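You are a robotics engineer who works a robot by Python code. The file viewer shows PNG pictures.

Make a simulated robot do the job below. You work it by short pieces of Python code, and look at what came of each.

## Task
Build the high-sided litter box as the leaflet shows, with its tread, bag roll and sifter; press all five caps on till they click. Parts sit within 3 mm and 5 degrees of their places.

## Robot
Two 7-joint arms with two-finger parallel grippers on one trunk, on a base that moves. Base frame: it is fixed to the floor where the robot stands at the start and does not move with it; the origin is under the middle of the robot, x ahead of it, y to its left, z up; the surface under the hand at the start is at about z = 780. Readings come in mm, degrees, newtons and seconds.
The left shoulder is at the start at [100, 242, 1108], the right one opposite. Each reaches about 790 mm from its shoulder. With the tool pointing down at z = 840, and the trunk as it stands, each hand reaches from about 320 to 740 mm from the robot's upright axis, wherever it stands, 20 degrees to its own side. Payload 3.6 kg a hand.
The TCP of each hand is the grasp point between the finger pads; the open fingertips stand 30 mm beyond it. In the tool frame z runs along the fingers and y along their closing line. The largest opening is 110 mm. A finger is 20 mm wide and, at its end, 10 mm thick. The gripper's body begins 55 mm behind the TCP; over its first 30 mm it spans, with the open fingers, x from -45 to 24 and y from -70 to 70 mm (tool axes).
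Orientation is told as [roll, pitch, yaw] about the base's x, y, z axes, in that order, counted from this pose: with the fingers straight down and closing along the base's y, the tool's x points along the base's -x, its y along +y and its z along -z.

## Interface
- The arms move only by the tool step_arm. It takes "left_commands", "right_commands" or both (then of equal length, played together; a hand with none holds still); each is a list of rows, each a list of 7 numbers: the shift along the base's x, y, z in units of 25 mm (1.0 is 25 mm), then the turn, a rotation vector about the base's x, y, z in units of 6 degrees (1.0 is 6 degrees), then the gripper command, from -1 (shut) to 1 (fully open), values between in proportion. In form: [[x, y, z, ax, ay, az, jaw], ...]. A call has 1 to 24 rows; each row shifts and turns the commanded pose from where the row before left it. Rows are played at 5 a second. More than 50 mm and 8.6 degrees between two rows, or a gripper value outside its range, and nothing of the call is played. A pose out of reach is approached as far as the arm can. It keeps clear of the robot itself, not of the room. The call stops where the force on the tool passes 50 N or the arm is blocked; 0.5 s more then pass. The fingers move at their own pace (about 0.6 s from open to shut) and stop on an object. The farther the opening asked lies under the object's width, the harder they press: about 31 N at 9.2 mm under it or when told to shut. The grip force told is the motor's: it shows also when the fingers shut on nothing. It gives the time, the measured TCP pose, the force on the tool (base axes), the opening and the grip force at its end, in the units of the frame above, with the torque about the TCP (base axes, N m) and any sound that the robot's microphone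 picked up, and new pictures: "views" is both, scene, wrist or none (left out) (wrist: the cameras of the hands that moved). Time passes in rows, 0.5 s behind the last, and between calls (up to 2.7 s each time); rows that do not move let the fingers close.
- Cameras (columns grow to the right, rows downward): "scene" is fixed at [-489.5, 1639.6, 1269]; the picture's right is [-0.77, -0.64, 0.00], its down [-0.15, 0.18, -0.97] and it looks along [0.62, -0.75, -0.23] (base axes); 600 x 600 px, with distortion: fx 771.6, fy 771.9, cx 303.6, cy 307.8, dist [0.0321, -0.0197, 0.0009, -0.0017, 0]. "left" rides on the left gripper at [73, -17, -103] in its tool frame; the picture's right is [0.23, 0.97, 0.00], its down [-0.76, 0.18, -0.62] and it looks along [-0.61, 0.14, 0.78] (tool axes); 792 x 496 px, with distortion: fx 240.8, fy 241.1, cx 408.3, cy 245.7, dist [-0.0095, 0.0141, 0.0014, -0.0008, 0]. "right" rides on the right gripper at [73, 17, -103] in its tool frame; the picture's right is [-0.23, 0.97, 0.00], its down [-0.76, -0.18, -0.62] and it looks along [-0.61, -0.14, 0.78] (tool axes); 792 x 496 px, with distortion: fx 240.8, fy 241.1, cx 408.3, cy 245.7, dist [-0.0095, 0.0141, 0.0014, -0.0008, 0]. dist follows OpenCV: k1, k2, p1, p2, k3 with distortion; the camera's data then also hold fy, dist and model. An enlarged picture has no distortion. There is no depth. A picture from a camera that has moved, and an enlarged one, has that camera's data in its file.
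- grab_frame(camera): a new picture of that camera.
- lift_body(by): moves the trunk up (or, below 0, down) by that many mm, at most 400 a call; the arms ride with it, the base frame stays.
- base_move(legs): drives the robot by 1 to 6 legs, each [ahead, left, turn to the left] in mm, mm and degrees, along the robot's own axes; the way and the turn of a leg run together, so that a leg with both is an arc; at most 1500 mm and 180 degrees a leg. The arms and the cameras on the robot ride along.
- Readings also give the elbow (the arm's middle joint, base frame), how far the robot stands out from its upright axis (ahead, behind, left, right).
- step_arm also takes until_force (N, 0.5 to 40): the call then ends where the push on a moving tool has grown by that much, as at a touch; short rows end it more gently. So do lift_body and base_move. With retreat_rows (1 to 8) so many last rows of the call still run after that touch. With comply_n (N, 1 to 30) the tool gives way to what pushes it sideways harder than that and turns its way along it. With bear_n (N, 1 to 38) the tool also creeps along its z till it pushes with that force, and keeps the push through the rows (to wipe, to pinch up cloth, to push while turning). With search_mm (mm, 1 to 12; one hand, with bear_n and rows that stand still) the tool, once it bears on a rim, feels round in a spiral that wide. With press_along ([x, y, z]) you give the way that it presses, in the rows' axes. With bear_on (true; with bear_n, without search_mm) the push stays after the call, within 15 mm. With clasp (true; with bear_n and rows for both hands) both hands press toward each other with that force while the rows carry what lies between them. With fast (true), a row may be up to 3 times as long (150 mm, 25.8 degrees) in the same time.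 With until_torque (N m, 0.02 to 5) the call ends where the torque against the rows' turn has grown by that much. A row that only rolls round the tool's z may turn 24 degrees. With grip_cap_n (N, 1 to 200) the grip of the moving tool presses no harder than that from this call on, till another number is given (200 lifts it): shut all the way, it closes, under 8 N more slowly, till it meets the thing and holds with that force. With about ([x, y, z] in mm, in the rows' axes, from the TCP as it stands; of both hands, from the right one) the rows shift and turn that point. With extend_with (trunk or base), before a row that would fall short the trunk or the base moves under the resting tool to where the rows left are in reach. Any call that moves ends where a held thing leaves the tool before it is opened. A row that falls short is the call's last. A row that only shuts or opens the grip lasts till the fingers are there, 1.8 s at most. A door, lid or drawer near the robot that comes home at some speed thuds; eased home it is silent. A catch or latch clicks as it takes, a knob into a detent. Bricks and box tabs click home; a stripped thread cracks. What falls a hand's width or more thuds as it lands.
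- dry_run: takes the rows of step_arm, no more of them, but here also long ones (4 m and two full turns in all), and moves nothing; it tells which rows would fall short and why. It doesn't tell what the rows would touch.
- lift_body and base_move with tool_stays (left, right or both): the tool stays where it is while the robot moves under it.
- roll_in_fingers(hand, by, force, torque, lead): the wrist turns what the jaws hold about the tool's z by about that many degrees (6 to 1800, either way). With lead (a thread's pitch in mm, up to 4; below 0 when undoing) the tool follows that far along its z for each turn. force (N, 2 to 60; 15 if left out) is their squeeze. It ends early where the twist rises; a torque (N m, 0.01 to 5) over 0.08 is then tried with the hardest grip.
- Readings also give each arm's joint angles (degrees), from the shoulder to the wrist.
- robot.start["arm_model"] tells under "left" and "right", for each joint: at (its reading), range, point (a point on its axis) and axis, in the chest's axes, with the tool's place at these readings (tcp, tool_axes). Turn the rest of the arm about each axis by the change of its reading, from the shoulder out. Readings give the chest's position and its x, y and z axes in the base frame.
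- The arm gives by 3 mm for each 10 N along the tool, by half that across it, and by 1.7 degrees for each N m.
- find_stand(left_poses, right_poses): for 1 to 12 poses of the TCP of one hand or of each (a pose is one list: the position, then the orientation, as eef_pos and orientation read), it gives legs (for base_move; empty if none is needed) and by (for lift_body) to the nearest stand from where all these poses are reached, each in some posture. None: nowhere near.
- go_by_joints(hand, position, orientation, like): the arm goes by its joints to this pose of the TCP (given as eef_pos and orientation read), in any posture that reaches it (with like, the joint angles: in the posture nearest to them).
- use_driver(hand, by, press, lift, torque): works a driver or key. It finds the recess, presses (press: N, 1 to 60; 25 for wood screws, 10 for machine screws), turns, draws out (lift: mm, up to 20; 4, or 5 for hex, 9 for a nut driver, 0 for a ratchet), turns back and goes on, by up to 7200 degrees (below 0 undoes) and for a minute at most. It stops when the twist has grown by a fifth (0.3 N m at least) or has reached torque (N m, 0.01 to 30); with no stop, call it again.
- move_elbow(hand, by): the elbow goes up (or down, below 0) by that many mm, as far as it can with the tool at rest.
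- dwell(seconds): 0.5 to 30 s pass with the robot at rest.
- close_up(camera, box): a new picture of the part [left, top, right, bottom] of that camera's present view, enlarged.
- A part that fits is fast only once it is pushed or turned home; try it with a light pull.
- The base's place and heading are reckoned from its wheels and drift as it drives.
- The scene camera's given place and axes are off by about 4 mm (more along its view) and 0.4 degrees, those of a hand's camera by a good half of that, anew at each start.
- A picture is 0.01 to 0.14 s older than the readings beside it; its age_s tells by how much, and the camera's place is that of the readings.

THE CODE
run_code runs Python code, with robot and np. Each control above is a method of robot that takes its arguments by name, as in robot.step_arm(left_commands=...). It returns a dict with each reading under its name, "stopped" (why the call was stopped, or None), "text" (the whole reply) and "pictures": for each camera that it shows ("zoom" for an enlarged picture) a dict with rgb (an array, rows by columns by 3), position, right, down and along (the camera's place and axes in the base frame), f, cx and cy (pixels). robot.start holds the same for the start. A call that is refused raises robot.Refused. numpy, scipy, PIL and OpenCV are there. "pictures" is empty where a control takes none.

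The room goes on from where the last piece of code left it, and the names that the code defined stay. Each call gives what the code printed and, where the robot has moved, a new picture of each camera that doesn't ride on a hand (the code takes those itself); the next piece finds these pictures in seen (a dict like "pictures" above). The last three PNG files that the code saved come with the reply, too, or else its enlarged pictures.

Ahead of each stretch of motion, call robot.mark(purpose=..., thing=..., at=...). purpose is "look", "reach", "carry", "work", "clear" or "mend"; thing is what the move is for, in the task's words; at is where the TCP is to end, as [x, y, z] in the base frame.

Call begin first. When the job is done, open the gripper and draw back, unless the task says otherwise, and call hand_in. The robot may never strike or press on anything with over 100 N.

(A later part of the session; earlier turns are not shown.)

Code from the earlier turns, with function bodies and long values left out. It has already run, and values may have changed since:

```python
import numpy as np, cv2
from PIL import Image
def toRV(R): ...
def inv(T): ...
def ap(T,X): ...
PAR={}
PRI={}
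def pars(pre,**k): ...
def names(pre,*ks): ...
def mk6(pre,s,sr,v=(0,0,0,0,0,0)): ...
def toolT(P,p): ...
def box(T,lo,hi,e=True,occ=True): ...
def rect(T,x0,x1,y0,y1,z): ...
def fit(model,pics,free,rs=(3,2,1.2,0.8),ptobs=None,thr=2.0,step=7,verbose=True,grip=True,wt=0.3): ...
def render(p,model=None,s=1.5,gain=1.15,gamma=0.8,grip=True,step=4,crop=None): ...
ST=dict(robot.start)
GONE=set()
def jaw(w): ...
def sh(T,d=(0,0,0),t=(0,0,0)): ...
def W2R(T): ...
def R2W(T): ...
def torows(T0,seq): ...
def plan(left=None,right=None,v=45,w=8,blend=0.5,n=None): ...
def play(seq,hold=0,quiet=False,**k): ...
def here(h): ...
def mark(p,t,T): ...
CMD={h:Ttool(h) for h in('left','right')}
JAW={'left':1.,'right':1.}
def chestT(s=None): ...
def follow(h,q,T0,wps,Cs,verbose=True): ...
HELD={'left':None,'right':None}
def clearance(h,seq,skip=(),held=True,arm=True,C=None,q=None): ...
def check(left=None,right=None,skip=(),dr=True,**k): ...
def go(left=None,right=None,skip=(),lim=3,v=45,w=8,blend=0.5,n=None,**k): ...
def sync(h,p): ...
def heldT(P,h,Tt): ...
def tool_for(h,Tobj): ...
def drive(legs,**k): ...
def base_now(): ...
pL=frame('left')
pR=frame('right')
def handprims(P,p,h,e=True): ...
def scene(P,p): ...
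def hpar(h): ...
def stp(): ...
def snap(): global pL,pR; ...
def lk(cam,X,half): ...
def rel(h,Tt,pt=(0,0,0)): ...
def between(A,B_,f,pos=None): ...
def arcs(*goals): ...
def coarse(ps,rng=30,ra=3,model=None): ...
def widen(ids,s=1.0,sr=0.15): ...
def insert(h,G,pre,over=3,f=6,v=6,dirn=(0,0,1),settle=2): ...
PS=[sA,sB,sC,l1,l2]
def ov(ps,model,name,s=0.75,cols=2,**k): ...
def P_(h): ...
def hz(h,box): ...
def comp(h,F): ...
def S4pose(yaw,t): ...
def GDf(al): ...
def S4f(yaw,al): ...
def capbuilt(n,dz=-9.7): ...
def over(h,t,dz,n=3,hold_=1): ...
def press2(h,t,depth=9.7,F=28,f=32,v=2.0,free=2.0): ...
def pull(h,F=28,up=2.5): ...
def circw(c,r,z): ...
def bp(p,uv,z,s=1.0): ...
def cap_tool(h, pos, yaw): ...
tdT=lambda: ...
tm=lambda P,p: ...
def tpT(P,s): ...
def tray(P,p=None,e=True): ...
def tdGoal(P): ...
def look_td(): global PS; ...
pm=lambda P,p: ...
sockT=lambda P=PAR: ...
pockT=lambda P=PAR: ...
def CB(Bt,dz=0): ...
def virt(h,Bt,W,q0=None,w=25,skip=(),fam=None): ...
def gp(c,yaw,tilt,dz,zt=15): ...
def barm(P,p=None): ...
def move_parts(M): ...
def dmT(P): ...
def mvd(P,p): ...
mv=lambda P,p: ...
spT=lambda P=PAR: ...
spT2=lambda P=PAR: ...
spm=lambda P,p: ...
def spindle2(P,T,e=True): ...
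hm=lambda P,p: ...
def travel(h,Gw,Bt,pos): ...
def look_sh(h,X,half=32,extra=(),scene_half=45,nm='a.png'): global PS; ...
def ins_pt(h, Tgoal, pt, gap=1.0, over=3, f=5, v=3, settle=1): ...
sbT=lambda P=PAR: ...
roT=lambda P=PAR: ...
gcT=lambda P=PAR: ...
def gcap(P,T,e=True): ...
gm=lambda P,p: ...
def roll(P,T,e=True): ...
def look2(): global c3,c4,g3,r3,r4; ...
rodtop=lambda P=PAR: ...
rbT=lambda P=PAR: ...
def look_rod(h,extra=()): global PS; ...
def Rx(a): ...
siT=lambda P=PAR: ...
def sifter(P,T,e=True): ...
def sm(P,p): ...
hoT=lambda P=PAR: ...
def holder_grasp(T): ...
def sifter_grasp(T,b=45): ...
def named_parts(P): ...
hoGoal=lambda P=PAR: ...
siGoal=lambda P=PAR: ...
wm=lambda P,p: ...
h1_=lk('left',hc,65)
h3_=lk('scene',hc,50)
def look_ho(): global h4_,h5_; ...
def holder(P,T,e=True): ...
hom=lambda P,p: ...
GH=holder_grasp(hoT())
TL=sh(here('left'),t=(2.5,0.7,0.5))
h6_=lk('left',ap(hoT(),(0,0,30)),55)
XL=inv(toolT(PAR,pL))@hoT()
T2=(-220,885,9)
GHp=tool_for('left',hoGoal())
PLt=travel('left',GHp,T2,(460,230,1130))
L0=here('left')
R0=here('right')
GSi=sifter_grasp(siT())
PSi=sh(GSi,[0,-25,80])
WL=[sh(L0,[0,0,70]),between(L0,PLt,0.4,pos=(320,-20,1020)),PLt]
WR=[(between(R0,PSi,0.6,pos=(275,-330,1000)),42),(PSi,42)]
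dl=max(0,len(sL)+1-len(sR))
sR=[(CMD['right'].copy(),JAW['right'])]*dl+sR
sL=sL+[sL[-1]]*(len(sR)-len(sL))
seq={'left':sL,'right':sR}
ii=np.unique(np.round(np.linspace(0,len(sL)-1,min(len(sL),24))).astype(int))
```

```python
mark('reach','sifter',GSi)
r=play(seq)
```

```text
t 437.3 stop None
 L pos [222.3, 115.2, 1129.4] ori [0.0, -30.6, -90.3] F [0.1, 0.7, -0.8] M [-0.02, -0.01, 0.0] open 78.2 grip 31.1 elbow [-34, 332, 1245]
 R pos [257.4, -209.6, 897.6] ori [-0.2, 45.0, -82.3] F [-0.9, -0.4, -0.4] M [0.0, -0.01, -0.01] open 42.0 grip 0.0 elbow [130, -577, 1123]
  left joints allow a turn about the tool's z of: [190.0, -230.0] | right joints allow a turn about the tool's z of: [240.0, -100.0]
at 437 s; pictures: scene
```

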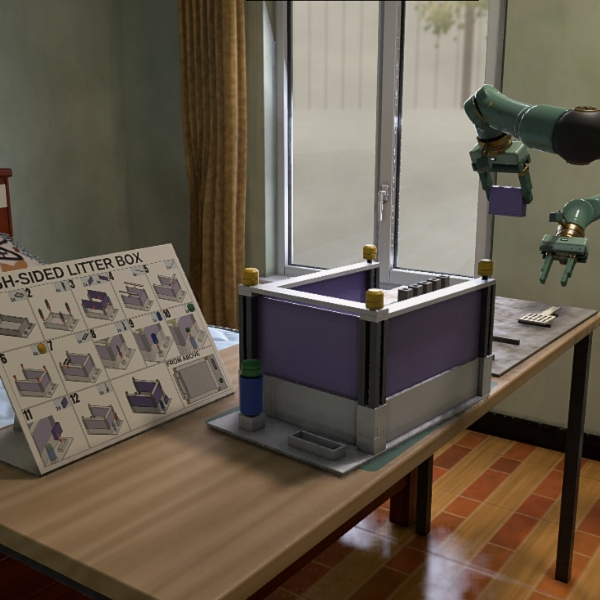

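```python
snap();widen([pR['pid']]);sim=lambda P,p:sifter(P,siT(P))
q1=lk('right',ap(siT(),(0,0,85)),95);q2=lk('right',ap(siT(),(0,0,35)),50);q3=lk('right',ap(siT(),(0,0,125)),55);q4=lk('scene',ap(siT(),(0,0,70)),50)
ov([q1,pR],sim,'b.png',0.7)
fit(sim,[q1],names(pR['pid']),rs=(5,3,2))
ov([q2,q3],sim,'a.png',0.75)
```

```text
k234.x 2.12(0.42), k234.y 1.74(0.27), k234.z 0.40(0.62), k234.rx -0.20(0.12), k234.ry 0.03(0.13), k234.rz 0.12(0.12)
  med|res| mm: ['0.22/231/238']
at 437 s; pictures: b.png, a.png
```

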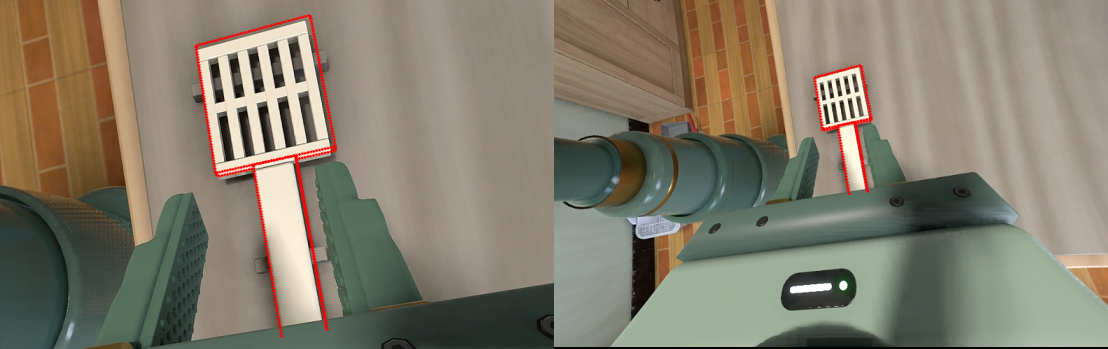

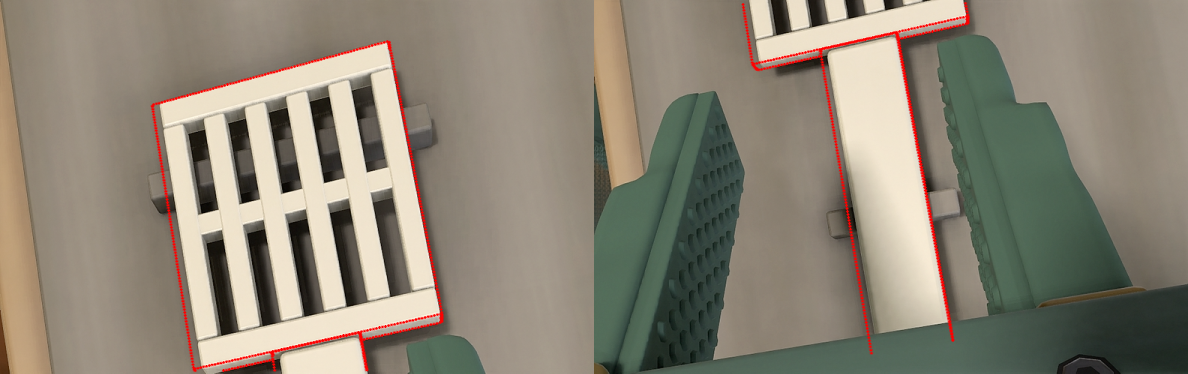

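```python
PAR['si.w']=65;PAR['si.hw']=22;PAR['si.x']+=0.0
for k,s_ in dict(x=2,y=2,z=0.5,a=1,w=2,t=0.7,lb=2,hw=2,ht=0.7).items(): PRI['si.'+k]=(PAR['si.'+k],s_)
fit(sim,[q2,q3],names(pR['pid']),rs=(1.8,1.2),step=5)
fit(sim,[q2,q3,q4],names(pR['pid'])+['si.'+k for k in('x','y','z','a','w','t','lb','hw','ht')],rs=(1.2,0.8,0.6),step=5);sync('right',pR)
ov([q2,q3,q4],sim,'a.png',0.7)
print('support local z',ap(inv(siT()),bp(q3,(945-594,203),797,0.75)),ap(inv(siT()),bp(q2,(420,122),797,0.75)))
GSi=sifter_grasp(siT());seq,d,ok=check(right=[(sh(GSi,[0,-6,30]),42),(sh(GSi,[0,0,3]),40)],v=20)
```

```text
k234.x 3.08(0.35), k234.y 0.97(0.25), k234.z -1.12(0.41), k234.rx -0.17(0.10), k234.ry 0.06(0.13), k234.rz 0.15(0.10)
  med|res| mm: ['0.22/382/382', '0.06/385/398']
  k234.x 1.00(0.75), k234.y 0.66(0.39), k234.z 0.16(0.80), k234.rx -0.10(0.12), k234.ry 0.05(0.14), k234.rz 0.07(0.12), si.x 241.40(0.37), si.y -94.90(0.81), si.z 798.17(0.22), si.a 3.78(0.10), si.w 64.02(0.20), si.t 5.26(0.16), si.lb 77.99(0.29), si.hw 21.90(0.12), si.ht 4.57(0.25)
  med|res| mm: ['0.03/378/382', '0.04/379/397', '0.13/348/385']
support local z [ 15.92  -1.17 130.84] [36.87 -1.17 22.67]
 clear right (6 rows): finger-board 6@5, finger-si 9@5, finger-table 13@5, finger-sisup 16@5, body-si 28@5, body-board 41@5 | q [53, 34, -84, 80, -90, 44, -78] margin 51
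at 437 s; pictures: scene, a.png
```

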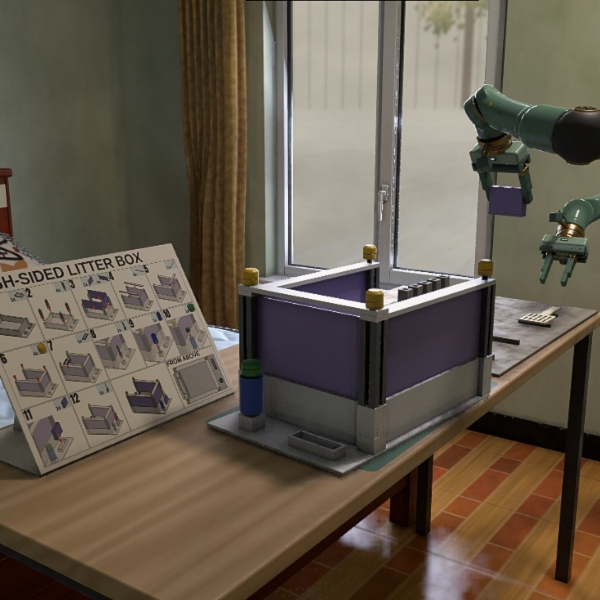

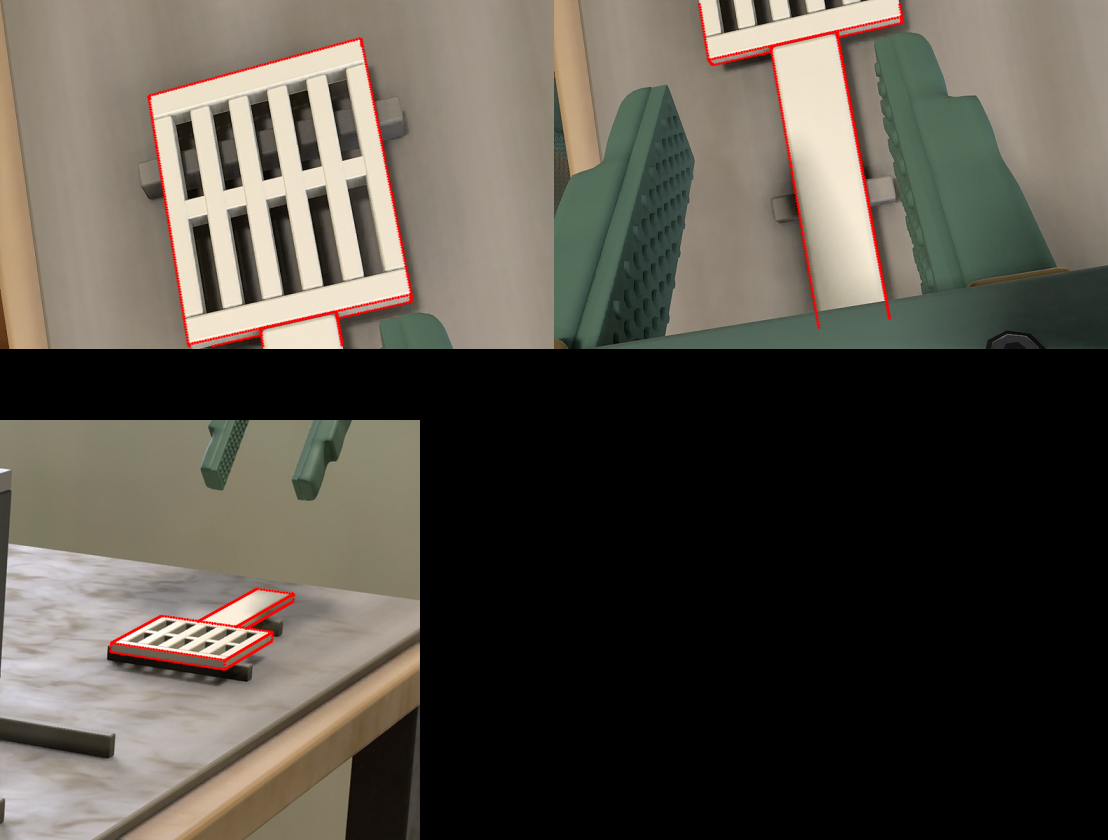

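```python
r=play(seq)
```

```text
t 438.9 stop None
 R pos [258.5, -183.1, 821.3] ori [0.3, 44.9, -81.4] F [-0.1, -0.3, 0.8] M [0.01, 0.01, -0.01] open 40.9 grip 0.0 elbow [129, -531, 1082]
  right joints allow a turn about the tool's z of: [250.0, -90.0]
at 439 s; pictures: scene
```

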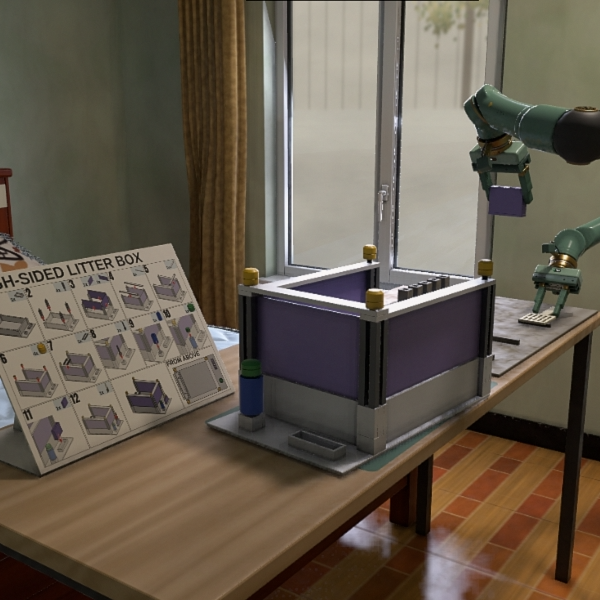

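```python
snap();widen([pR['pid']]);q5=lk('right',ap(siT(),(0,0,60)),70);q6=lk('scene',ap(siT(),(0,0,90)),40)
fit(sim,[q5],names(pR['pid']),rs=(4,2.5,1.5,0.8),step=5)
fit(sim,[q2,q3,q4,q5],names(pR['pid'])+names(q2['pid'])+['si.'+k for k in('x','y','z','a','w','t','lb','hw','ht')],rs=(0.8,0.6),step=5);sync('right',pR)
GSi=sifter_grasp(siT());print(here('right')[:3,3]-GSi[:3,3],toRV(inv(GSi)[:3,:3]@here('right')[:3,:3]),here('right')[2,3]-28.3)
ov([q5,q6],sim,'a.png',0.75)
```

```text
k235.x 0.15(0.19), k235.y -0.35(0.10), k235.z -1.02(0.31), k235.rx -0.09(0.11), k235.ry 0.03(0.12), k235.rz 0.06(0.11)
  med|res| mm: ['0.05/371/374']
  k235.x 0.16(0.58), k235.y -0.33(0.27), k235.z -0.74(0.57), k235.rx -0.07(0.12), k235.ry 0.02(0.13), k235.rz 0.04(0.12), k234.x 1.01(0.63), k234.y 0.70(0.35), k234.z 0.53(0.69), k234.rx -0.08(0.11), k234.ry 0.03(0.13), k234.rz 0.04(0.11), si.x 241.37(0.30), si.y -94.91(0.64), si.z 798.13(0.18), si.a 3.81(0.09), si.w 63.94(0.18), si.t 5.30(0.15), si.lb 77.85(0.25), si.hw 21.87(0.11), si.ht 4.51(0.25)
  med|res| mm: ['0.03/378/381', '0.05/381/398', '0.12/341/374', '0.04/371/374']
[0.9  0.06 3.35] [-0.09 -0.09 -0.25] 792.6855593791277
at 439 s; pictures: a.png
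```

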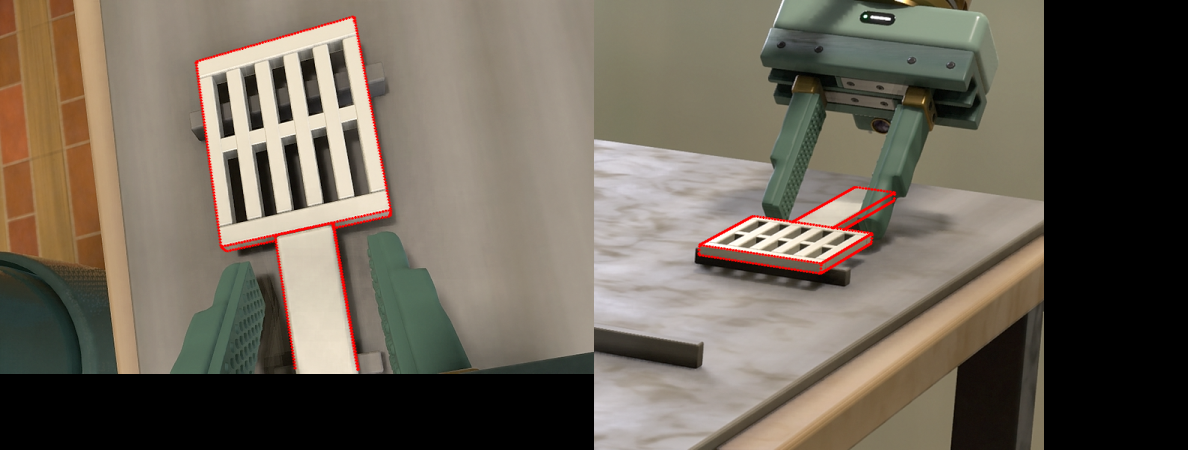

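```python
TR_=sh(here('right'),[-0.8,0,-3.0])
r=play({'right':[(W2R(TR_),jaw(36))]*2+[(W2R(TR_),-1.)]*3});JAW['right']=-1.
snap();widen([pR['pid']]);q7=lk('right',ap(siT(),(0,0,60)),70)
for k in names(pR['pid'])[3:]:PRI[k]=(0,0.8)
fit(sim,[q7],names(pR['pid']),rs=(3,2,1,0.6),step=5)
XR=inv(toolT(PAR,pR))@siT();print(XR)
HELD['right']=('si',sifter,XR);GONE.add('si');mk6('hright',0.6,1.0);ov([q7],scene,'a.png',0.6)
GSp=tool_for('right',siGoal());PRt=travel('right',GSp,T2,(480,-240,1190))
R0=here('right')
WR=[sh(R0,[0,0,45]),between(R0,PRt,0.35,pos=(275,-270,1000)),PRt]
follow('right',np.array(ST['right_joint angles']),R0,WR,R2W(chestT()))
seq,d,ok=check(right=WR);print(d,ok)
```

```text
t 440.3 stop None
 R pos [257.0, -183.3, 819.5] ori [0.2, 44.9, -81.5] F [0.1, 0.8, 1.0] M [0.02, 0.01, 0.01] open 20.9 grip 31.3 elbow [127, -531, 1079]
  right joints allow a turn about the tool's z of: [250.0, -90.0]
  k237.x -0.57(0.31), k237.y 1.75(0.23), k237.z 0.32(0.42), k237.rx -0.39(0.27), k237.ry -0.15(0.21), k237.rz 0.03(0.23)
  med|res| mm: ['0.04/278/282']
[[-0.    0.71 -0.71 68.15]
 [ 1.    0.01  0.   -0.22]
 [ 0.01 -0.71 -0.71 96.75]
 [ 0.    0.    0.    1.  ]]
  wp 0 [ 57  37 -84  88 -93  45 -70] minmargin 56 err 0.0 elbow [ 100 -564 1101] low 1090
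  wp 1 [  90   39  -98  101 -112   81  -48] minmargin 43 err 0.0 elbow [ 149 -567 1237] low 1121
  wp 2 [ 129   17 -129   88 -127  138  -80] minmargin 18 err 0.1 elbow [ 143 -461 1417] low 1258
 clear right (14 rows): held-sisup 11@0, finger-board 14@0, held-board 19@0, finger-table 22@0, finger-sisup 24@0, held-table 27@0 | q [129, 16, -129, 88, -126, 138, -80] margin 18
11.08532759061336 True
at 440 s; pictures: scene, a.png
```

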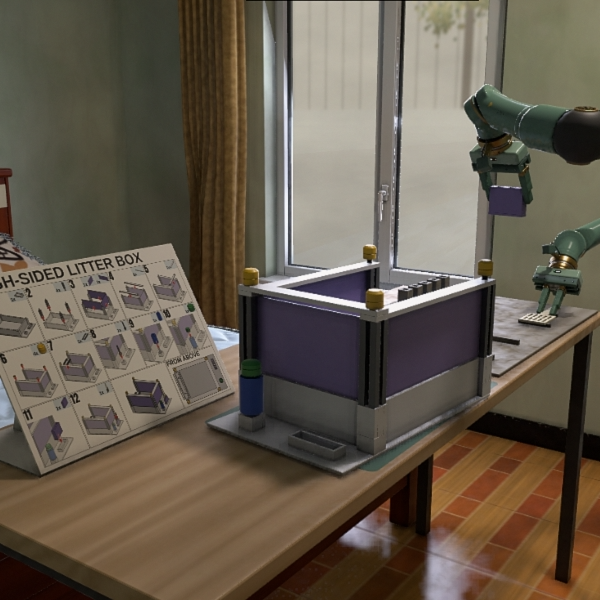

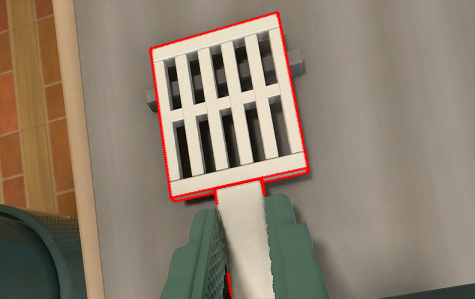

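```python
mark('carry','holder and sifter',GHp)
r=play(seq)
snap();qq=lk('right',ap(heldT(PAR,'right',here('right')),(0,0,50)),70)
fit(lambda P,p:handprims(P,p,'right'),[qq],hpar('right'),rs=(2,1,0.6),step=5)
if abs(ST['right_opening']-21)<2 and max(abs(PAR[k]) for k in hpar('right'))<3:
    r=drive(arcs(T2))
    snap();coarse([pL,pR],45,3.6);fit(scene,[pR,pL],stp(),rs=(3,2))
    ov([pL,pR],scene,'a.png',0.7);print(base_now()[:3,3],np.degrees(np.arctan2(base_now()[1,0],base_now()[0,0])))
```

```text
t 443.5 stop None
 R pos [321.1, -342.6, 1190.2] ori [-0.3, -44.9, -89.8] F [0.8, 0.2, -0.3] M [0.0, 0.02, -0.02] open 20.9 grip 31.1 elbow [165, -427, 1434]
  right joints allow a turn about the tool's z of: [270.0, -100.0]
  hright.x -0.02(0.29), hright.y -0.16(0.31), hright.z 0.49(0.37), hright.rx 0.01(0.38), hright.ry 0.01(0.22), hright.rz -0.01(0.33)
  med|res| mm: ['0.10/267/278']
t 449.9 stop None
 L pos [86.6, 1193.6, 1129.6] ori [0.0, -30.6, -85.7] F [0.3, 0.6, -0.7] M [-0.01, 0.0, -0.03] open 78.2 grip 31.6 elbow [-187, 1391, 1247]
 R pos [221.7, 745.9, 1189.7] ori [-0.2, -45.0, -85.4] F [0.1, -0.5, 0.3] M [0.01, 0.03, -0.01] open 20.9 grip 30.8 elbow [72, 648, 1429]
 base [-304.9, 860.0, 14.0] stands out [557.0, 303.0, 559.0, 370.0]
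 coarse [17.74  9.    9.   -0.6 ] median 10.02
 coarse [17.85  9.    7.   -0.8 ] median 16.99
  st13.x 83.18(0.43), st13.y 23.79(0.73), st13.a -5.00(0.07)
  med|res| mm: ['0.70/611/639', '0.87/433/491']
[-221.72  883.79    0.  ] 8.999698010602065
at 450 s; pictures: scene, a.png
```

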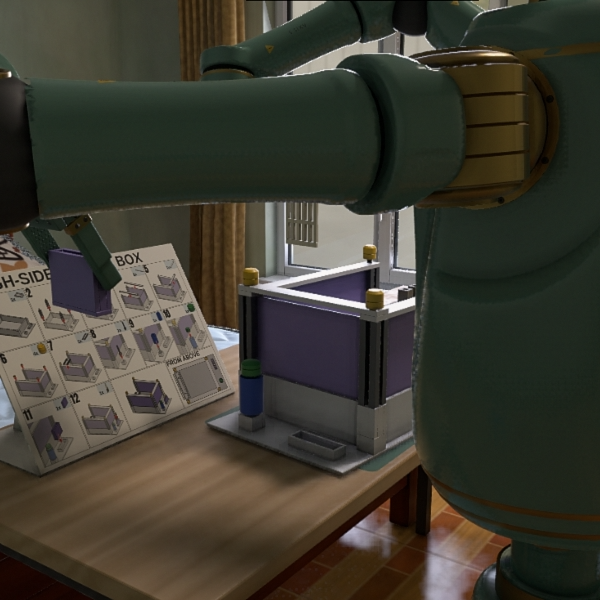

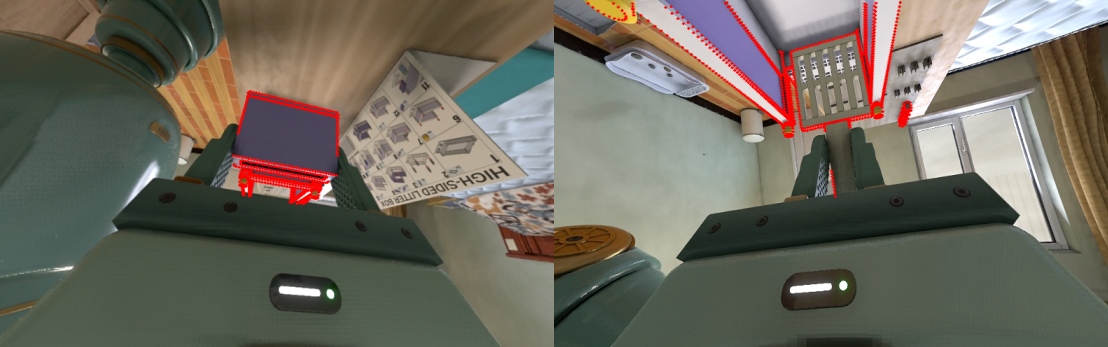

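```python
GHp=tool_for('left',hoGoal());L0=here('left')
W=[between(L0,GHp,0.6,pos=(190,900,960)),sh(GHp,[0,15,55]),sh(GHp,[0,0,32])]
follow('left',np.array(ST['left_joint angles']),L0,W+[GHp],R2W(chestT()))
check(left=W+[GHp],skip=('tray','table'))
mark('carry','holder',GHp)
r=go(left=W)
```

```text
wp 0 [ 63  18 -75  97  99 -83  -6] minmargin 23 err 0.1 elbow [  40 1241 1104] low 1104
  wp 1 [ 56   4 -77  83  87 -78  -8] minmargin 27 err 0.0 elbow [  38 1164 1068] low 1068
  wp 2 [ 54   1 -77  77  85 -76 -12] minmargin 24 err 0.0 elbow [  32 1145 1059] low 1059
  wp 3 [ 51   0 -77  72  82 -72 -17] minmargin 23 err 0.0 elbow [  23 1136 1047] low 1047
 clear left (13 rows): finger-S3 30@11, held-S3 33@12, body-S3 36@12, finger-Wend 42@11, held-Wend 44@12, body-Wend 48@12 | q [56, 1, -85, 72, 86, -66, -16] margin 22
 clear left (12 rows): held-tray 15@11, finger-tray 22@11, finger-S3 24@11, held-S3 32@11, body-S3 36@11, finger-Wend 36@11 | q [59, 2, -85, 77, 88, -69, -11] margin 22
t 452.7 stop None
 L pos [105.0, 815.8, 877.9] ori [-0.2, -30.2, -85.9] F [-0.3, 0.3, 0.1] M [-0.02, 0.02, 0.01] open 78.2 grip 30.9 elbow [-53, 1152, 1097]
  left joints allow a turn about the tool's z of: [160.0, -180.0]
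at 453 s; pictures: scene
```

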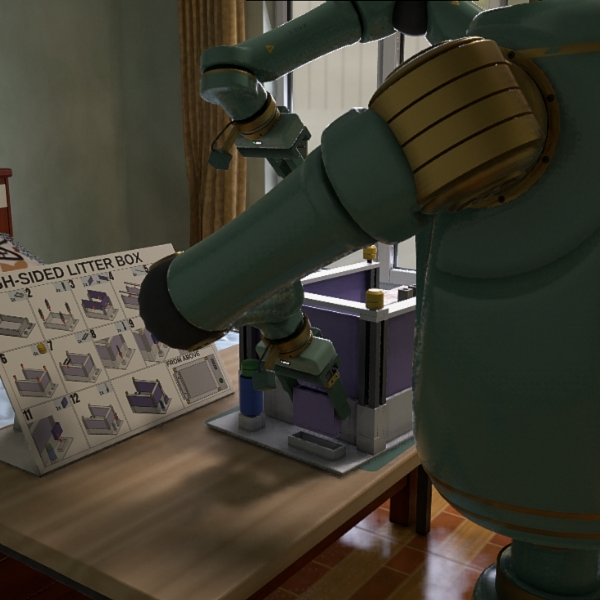

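```python
pk=pockT()[:3,3]
def look_pk(h,X,half=60,sh_=65,big=False):
    global PS
    snap();p=P_(h);widen([p['pid']])
    a1=lk(h,X,half);a2=hz(h,[0,0,420,263]);a3=hz(h,[372,0,792,263]);a4=lk('scene',X,sh_);PS=[a1,a2,a3,a4]
    if big: fit(scene,[a2,a3],names(p['pid']),rs=(7,5,3),step=9,verbose=False)
    fit(scene,PS,names(p['pid']),rs=(2.5,1.5),step=9,verbose=False)
    fit(scene,PS,names(p['pid'])+(hpar(h) if HELD[h] else []),rs=(1.0,0.6),step=7,thr=1.5);sync(h,p)
    ov([a1,a4],scene,'a.png',0.7)
look_pk('left',pk+[0,0,35],big=True);rel('left',hoGoal());ov(PS[1:3],scene,'b.png',0.7)
```

```text
k243.x 1.89(0.12), k243.y 0.57(0.14), k243.z -0.41(0.16), k243.rx 0.03(0.09), k243.ry 0.13(0.11), k243.rz 0.03(0.05), hleft.x 0.14(0.18), hleft.y -0.17(0.18), hleft.z 0.22(0.23), hleft.rx -0.18(0.27), hleft.ry -0.34(0.19), hleft.rz -0.12(0.17)
  med|res| mm: ['0.13/639/674', '0.12/298/318', '0.16/481/500', '0.11/863/889']
left point off [ 0.4   0.91 33.41] rot [ 0.37 -0.02  0.14]
at 453 s; pictures: a.png, b.png
```

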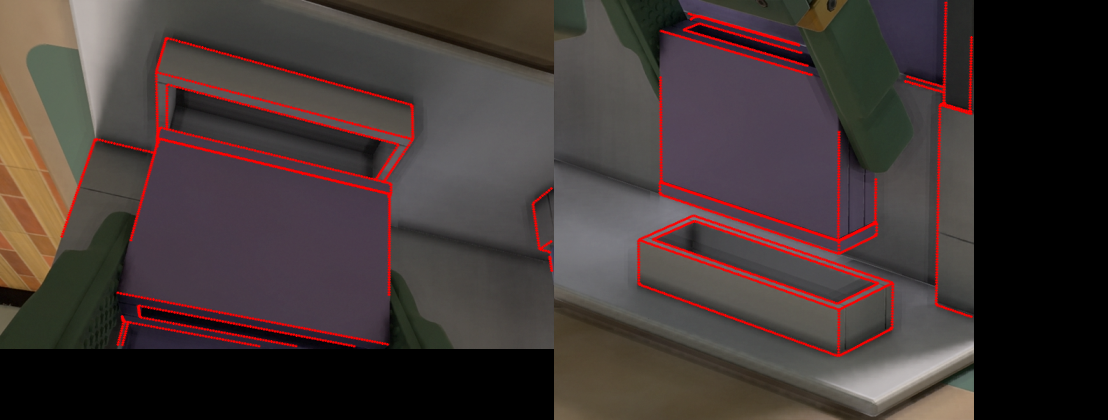

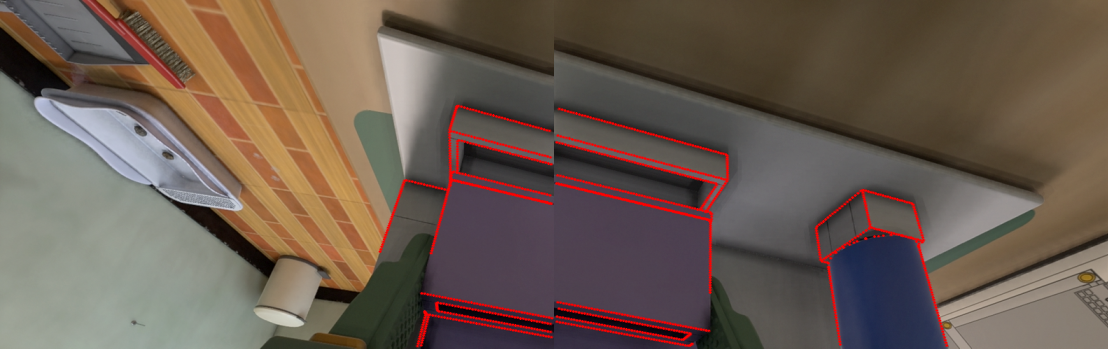

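```python
r=over('left',pk,16.6+2.5,n=3,hold_=1)
```

```text
t 453.6 stop None
 L pos [106.5, 816.5, 862.1] ori [-0.4, -30.3, -86.1] F [0.4, 0.8, -0.7] M [0.03, -0.01, 0.0] open 78.2 grip 30.8 elbow [-52, 1151, 1088]
  left joints allow a turn about the tool's z of: [150.0, -180.0]
at 454 s; pictures: scene
```

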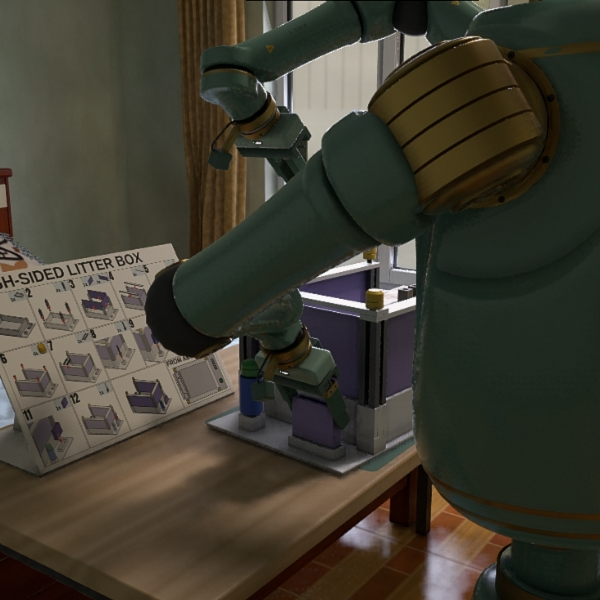

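```python
look_pk('left',pk+[0,0,30]);rel('left',hoGoal())
D=(inv(hoGoal())@heldT(PAR,'left',here('left')))[:3,3]
if abs(D[0])<2 and abs(D[1])<1.3:
    r=ins_pt('left',hoGoal(),(0,0,0),gap=1.0,f=4,v=3,settle=1)
    look_pk('left',pk+[0,0,30]);rel('left',hoGoal())
```

```text
k245.x -0.85(0.10), k245.y -1.01(0.13), k245.z -0.55(0.13), k245.rx 0.09(0.09), k245.ry 0.09(0.10), k245.rz 0.14(0.05), hleft.x 0.11(0.17), hleft.y -0.13(0.17), hleft.z 0.30(0.21), hleft.rx -0.29(0.25), hleft.ry -0.35(0.18), hleft.rz -0.26(0.16)
  med|res| mm: ['0.15/757/782', '0.16/341/359', '0.19/480/497', '0.12/730/757']
left point off [-0.9   0.23 18.52] rot [0.35 0.   0.24]
  (left off its aim by 19.0 mm 0.3 deg; aim reset)
t 454.9 stop stopped in row 4 (left hand): the force on the tool changed by as much as was asked; the commanded pose now lies on the row's line, as far along as the tool got
 L pos [105.1, 817.4, 861.0] ori [-0.2, -30.2, -86.0] F [0.8, 0.1, 0.4] M [0.0, -0.03, 0.02] open 78.2 grip 30.5 elbow [-53, 1149, 1089]
  left joints allow a turn about the tool's z of: [150.0, -180.0] | stopped in row 4 (left hand): the force on the tool changed by as much as was asked; the commanded pose now lies on the row's line, as far along as the tool got
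 left to go [ 0.1  0.5 16. ]
  k247.x -0.13(0.10), k247.y 0.25(0.13), k247.z -0.86(0.13), k247.rx 0.11(0.09), k247.ry 0.08(0.10), k247.rz 0.15(0.05), hleft.x -0.22(0.18), hleft.y 0.21(0.20), hleft.z 0.70(0.23), hleft.rx -0.20(0.25), hleft.ry -0.40(0.19), hleft.rz -0.14(0.16)
  med|res| mm: ['0.10/729/779', '0.10/317/345', '0.15/471/485', '0.12/722/751']
left point off [-0.78 -0.37 16.65] rot [0.35 0.08 0.17]
at 455 s; pictures: scene, a.png
```

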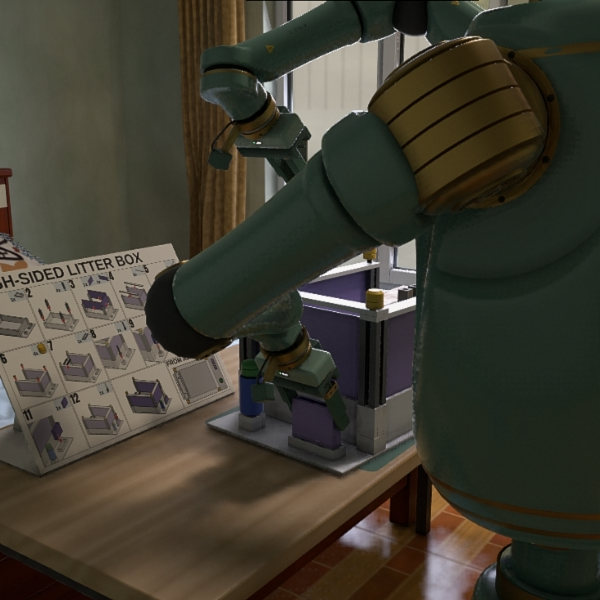

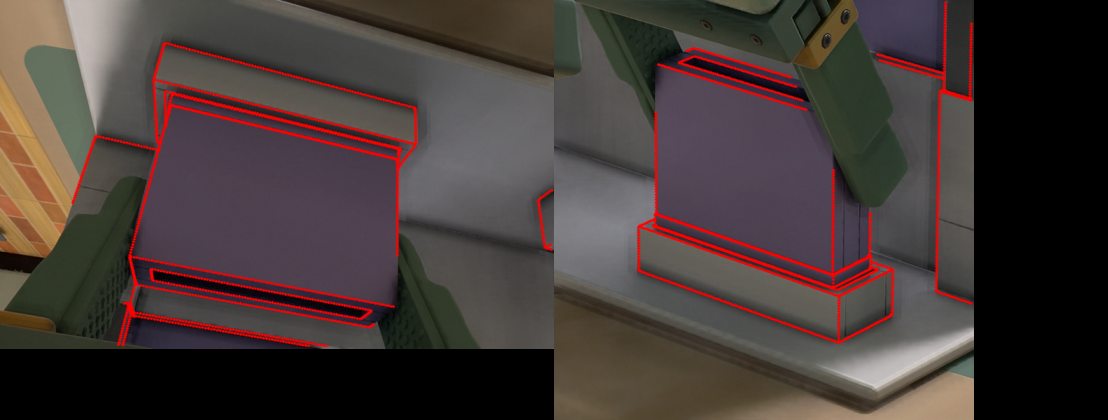

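```python
Tg=pockT()
e1=lk('left',ap(Tg,(40,11,17)),14);e2=lk('left',ap(Tg,(-40,11,17)),14);e3=lk('scene',ap(Tg,(-40,0,17)),20);e4=lk('scene',ap(Tg,(40,5,17)),20)
ov([e1,e2,e3,e4],None,'a.png',0.7,gain=1.8);ov([e1,e2,e3,e4],scene,'b.png',0.7,gain=1.8)
```

```text
at 455 s; pictures: a.png, b.png
```

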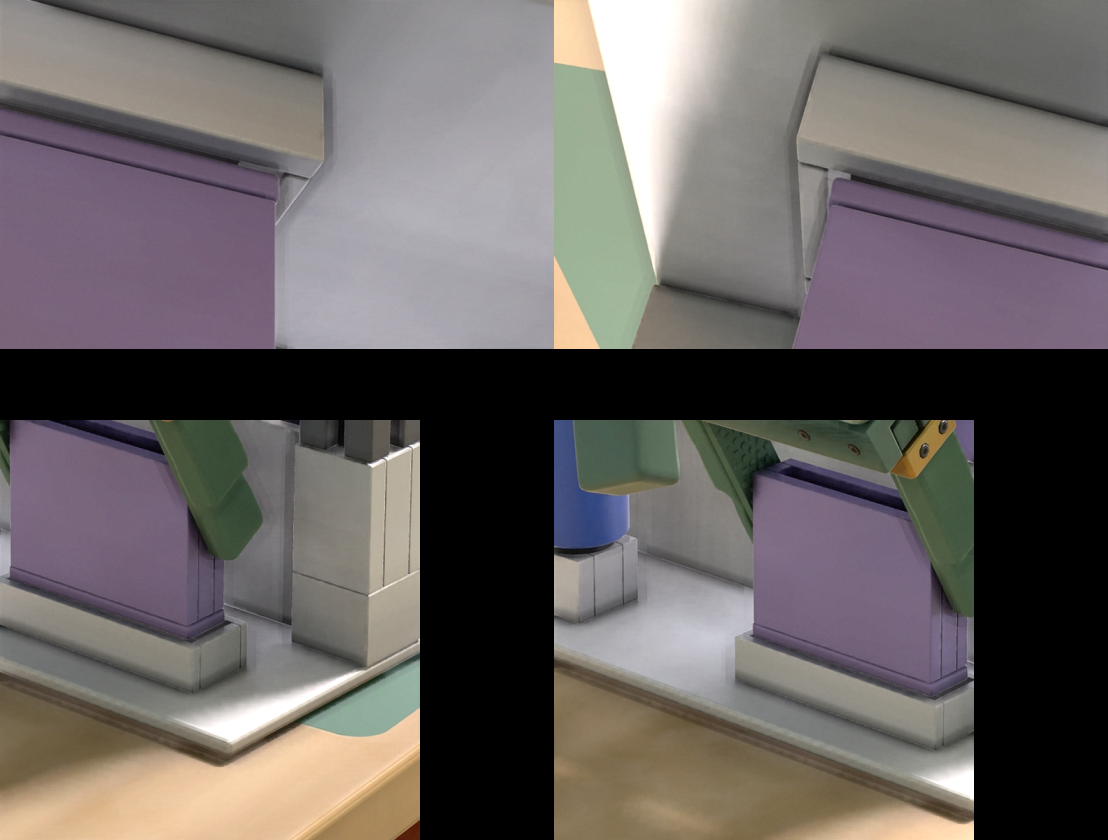

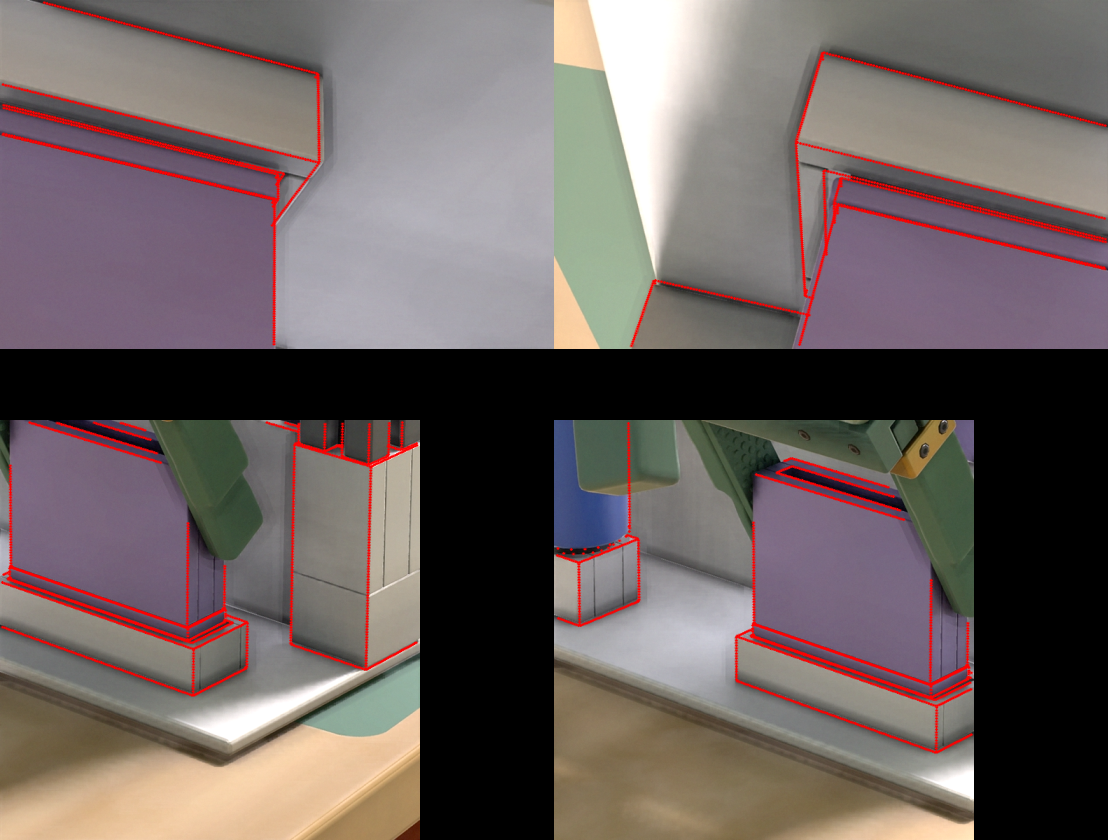

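```python
pp=['tr.'+k for k in('hx','hy','hl','hw','hH','ht')];hp=['ho.'+k for k in('l','w','lb','wb','hb','h')]
for k in pp+hp: PRI[k]=(PAR[k],0.5)
fit(scene,[e1,e2,e3,e4]+PS[:3],names(pL['pid'])+hpar('left')+pp+hp,rs=(0.8,0.5,0.4),step=5,thr=1.0);sync('left',pL);rel('left',hoGoal())
im=render(e3,None,2.6,gain=1.8)[500:1050,350:1100];im2=render(e3,scene,2.6,gain=1.8,step=9)[500:1050,350:1100]
Image.fromarray(np.concatenate([im,im2],1)).save('a.png');ov([e1,e2],scene,'b.png',0.75,gain=1.8)
```

```text
k247.x -0.16(0.08), k247.y 0.31(0.12), k247.z -0.86(0.11), k247.rx 0.17(0.07), k247.ry 0.14(0.08), k247.rz 0.15(0.04), hleft.x -0.13(0.23), hleft.y 0.05(0.14), hleft.z 0.64(0.22), hleft.rx 0.07(0.20), hleft.ry -0.34(0.24), hleft.rz 0.05(0.10), tr.hx -64.93(0.09), tr.hy 220.57(0.17), tr.hl 89.84(0.13), tr.hw 28.75(0.33), tr.hH 802.17(0.07), tr.ht 4.13(0.09), ho.l 78.88(0.17), ho.w 19.85(0.18), ho.lb 79.19(0.29), ho.wb 19.90(0.21), ho.hb 4.69(0.08), ho.h 59.85(0.15)
  med|res| mm: ['0.05/651/653', '0.05/719/737', '0.15/979/1125', '0.15/920/984', '0.06/1039/1098', '0.08/471/482', '0.08/665/674']
left point off [-0.15 -0.59 16.67] rot [ 0.23 -0.1  -0.16]
at 455 s; pictures: a.png, b.png
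```

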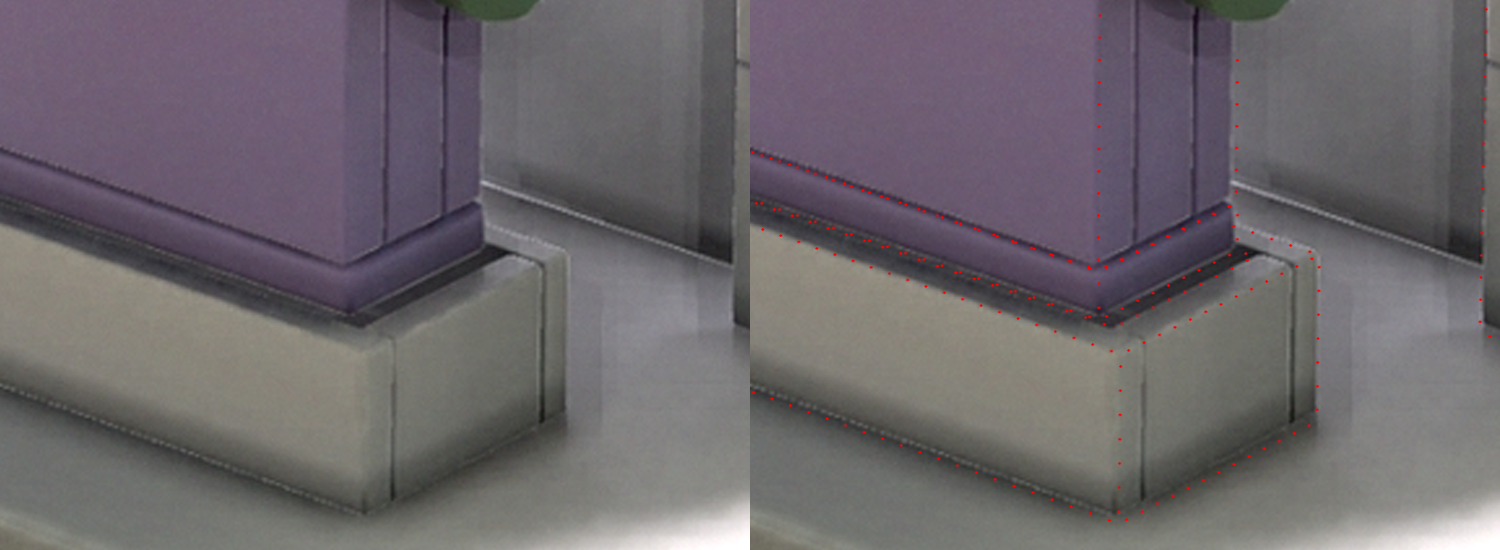

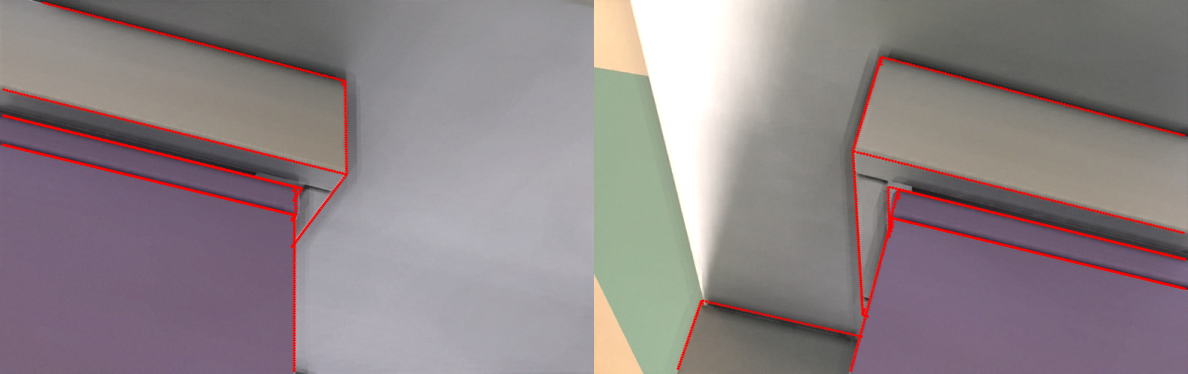

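```python
PAR['tr.ht']=3.5;PAR['tr.hl']=89.3;PAR['tr.hx']=-65.2
T0=here('left');G=sh(T0,[-1.1,0.3,-16.6])
r=insert('left',G,17.4,over=3,f=4,v=2.5,settle=1)
look_pk('left',pk+[0,0,30]);rel('left',hoGoal())
```

```text
(left off its aim by 19.7 mm 0.2 deg; aim reset)
t 456.4 stop stopped in row 5 (left hand): the force on the tool changed by as much as was asked; the commanded pose now lies on the row's line, as far along as the tool got
 L pos [104.0, 818.2, 861.6] ori [-0.3, -30.2, -86.0] F [0.4, 0.5, 0.1] M [-0.02, -0.02, 0.0] open 78.2 grip 31.4 elbow [-55, 1150, 1090]
  left joints allow a turn about the tool's z of: [160.0, -180.0] | stopped in row 5 (left hand): the force on the tool changed by as much as was asked; the commanded pose now lies on the row's line, as far along as the tool got
 left to go [ 0.5 -0.3 16.7]
  k249.x 0.58(0.10), k249.y -0.78(0.14), k249.z -0.13(0.13), k249.rx 0.09(0.09), k249.ry 0.06(0.10), k249.rz 0.09(0.05), hleft.x 0.10(0.16), hleft.y -0.09(0.16), hleft.z 0.36(0.20), hleft.rx 0.09(0.25), hleft.ry -0.52(0.18), hleft.rz 0.05(0.16)
  med|res| mm: ['0.10/749/763', '0.11/322/332', '0.13/473/488', '0.15/717/753']
left point off [ 1.16 -1.32 16.77] rot [ 0.44 -0.19 -0.17]
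at 456 s; pictures: scene, a.png
```

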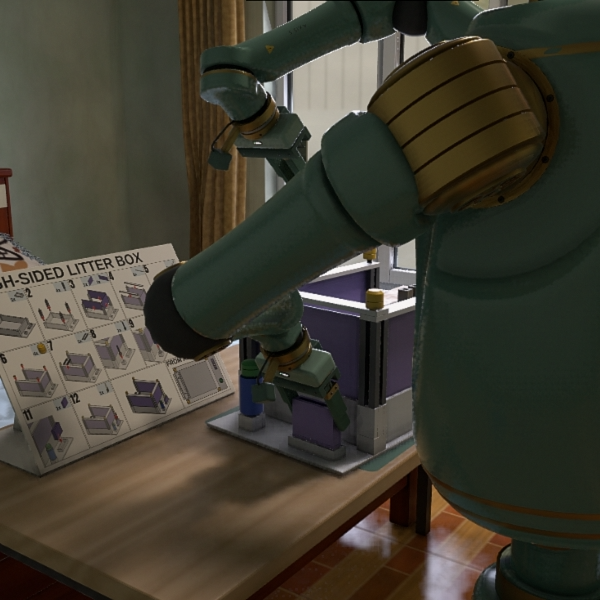

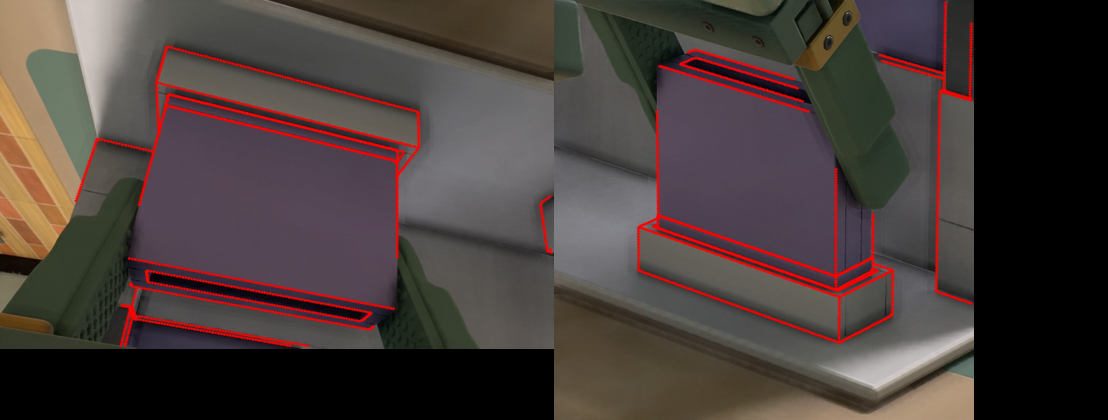

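```python
f1=lk('left',ap(Tg,(40,11,17)),14);f2=lk('left',ap(Tg,(-40,11,17)),14);f3=lk('scene',ap(Tg,(-40,0,17)),20);f4=lk('scene',ap(Tg,(40,5,17)),20)
cr=lambda p:render(p,None,2.6,gain=1.8)[600:1000,450:1000]
cr2=lambda p:render(p,None,2.6,gain=1.8)[600:1000,600:1150]
Image.fromarray(np.concatenate([np.concatenate([cr(e3),cr(f3)],1),np.concatenate([cr2(e4),cr2(f4)],1)],0)).save('a.png')
c1_=lambda p:render(p,None,2.6,gain=1.8)[450:850,750:1300]
Image.fromarray(np.concatenate([np.concatenate([c1_(e1),c1_(f1)],1),np.concatenate([c1_(e2),c1_(f2)],1)],0)).save('b.png')
```

```text
at 456 s; pictures: a.png, b.png
```

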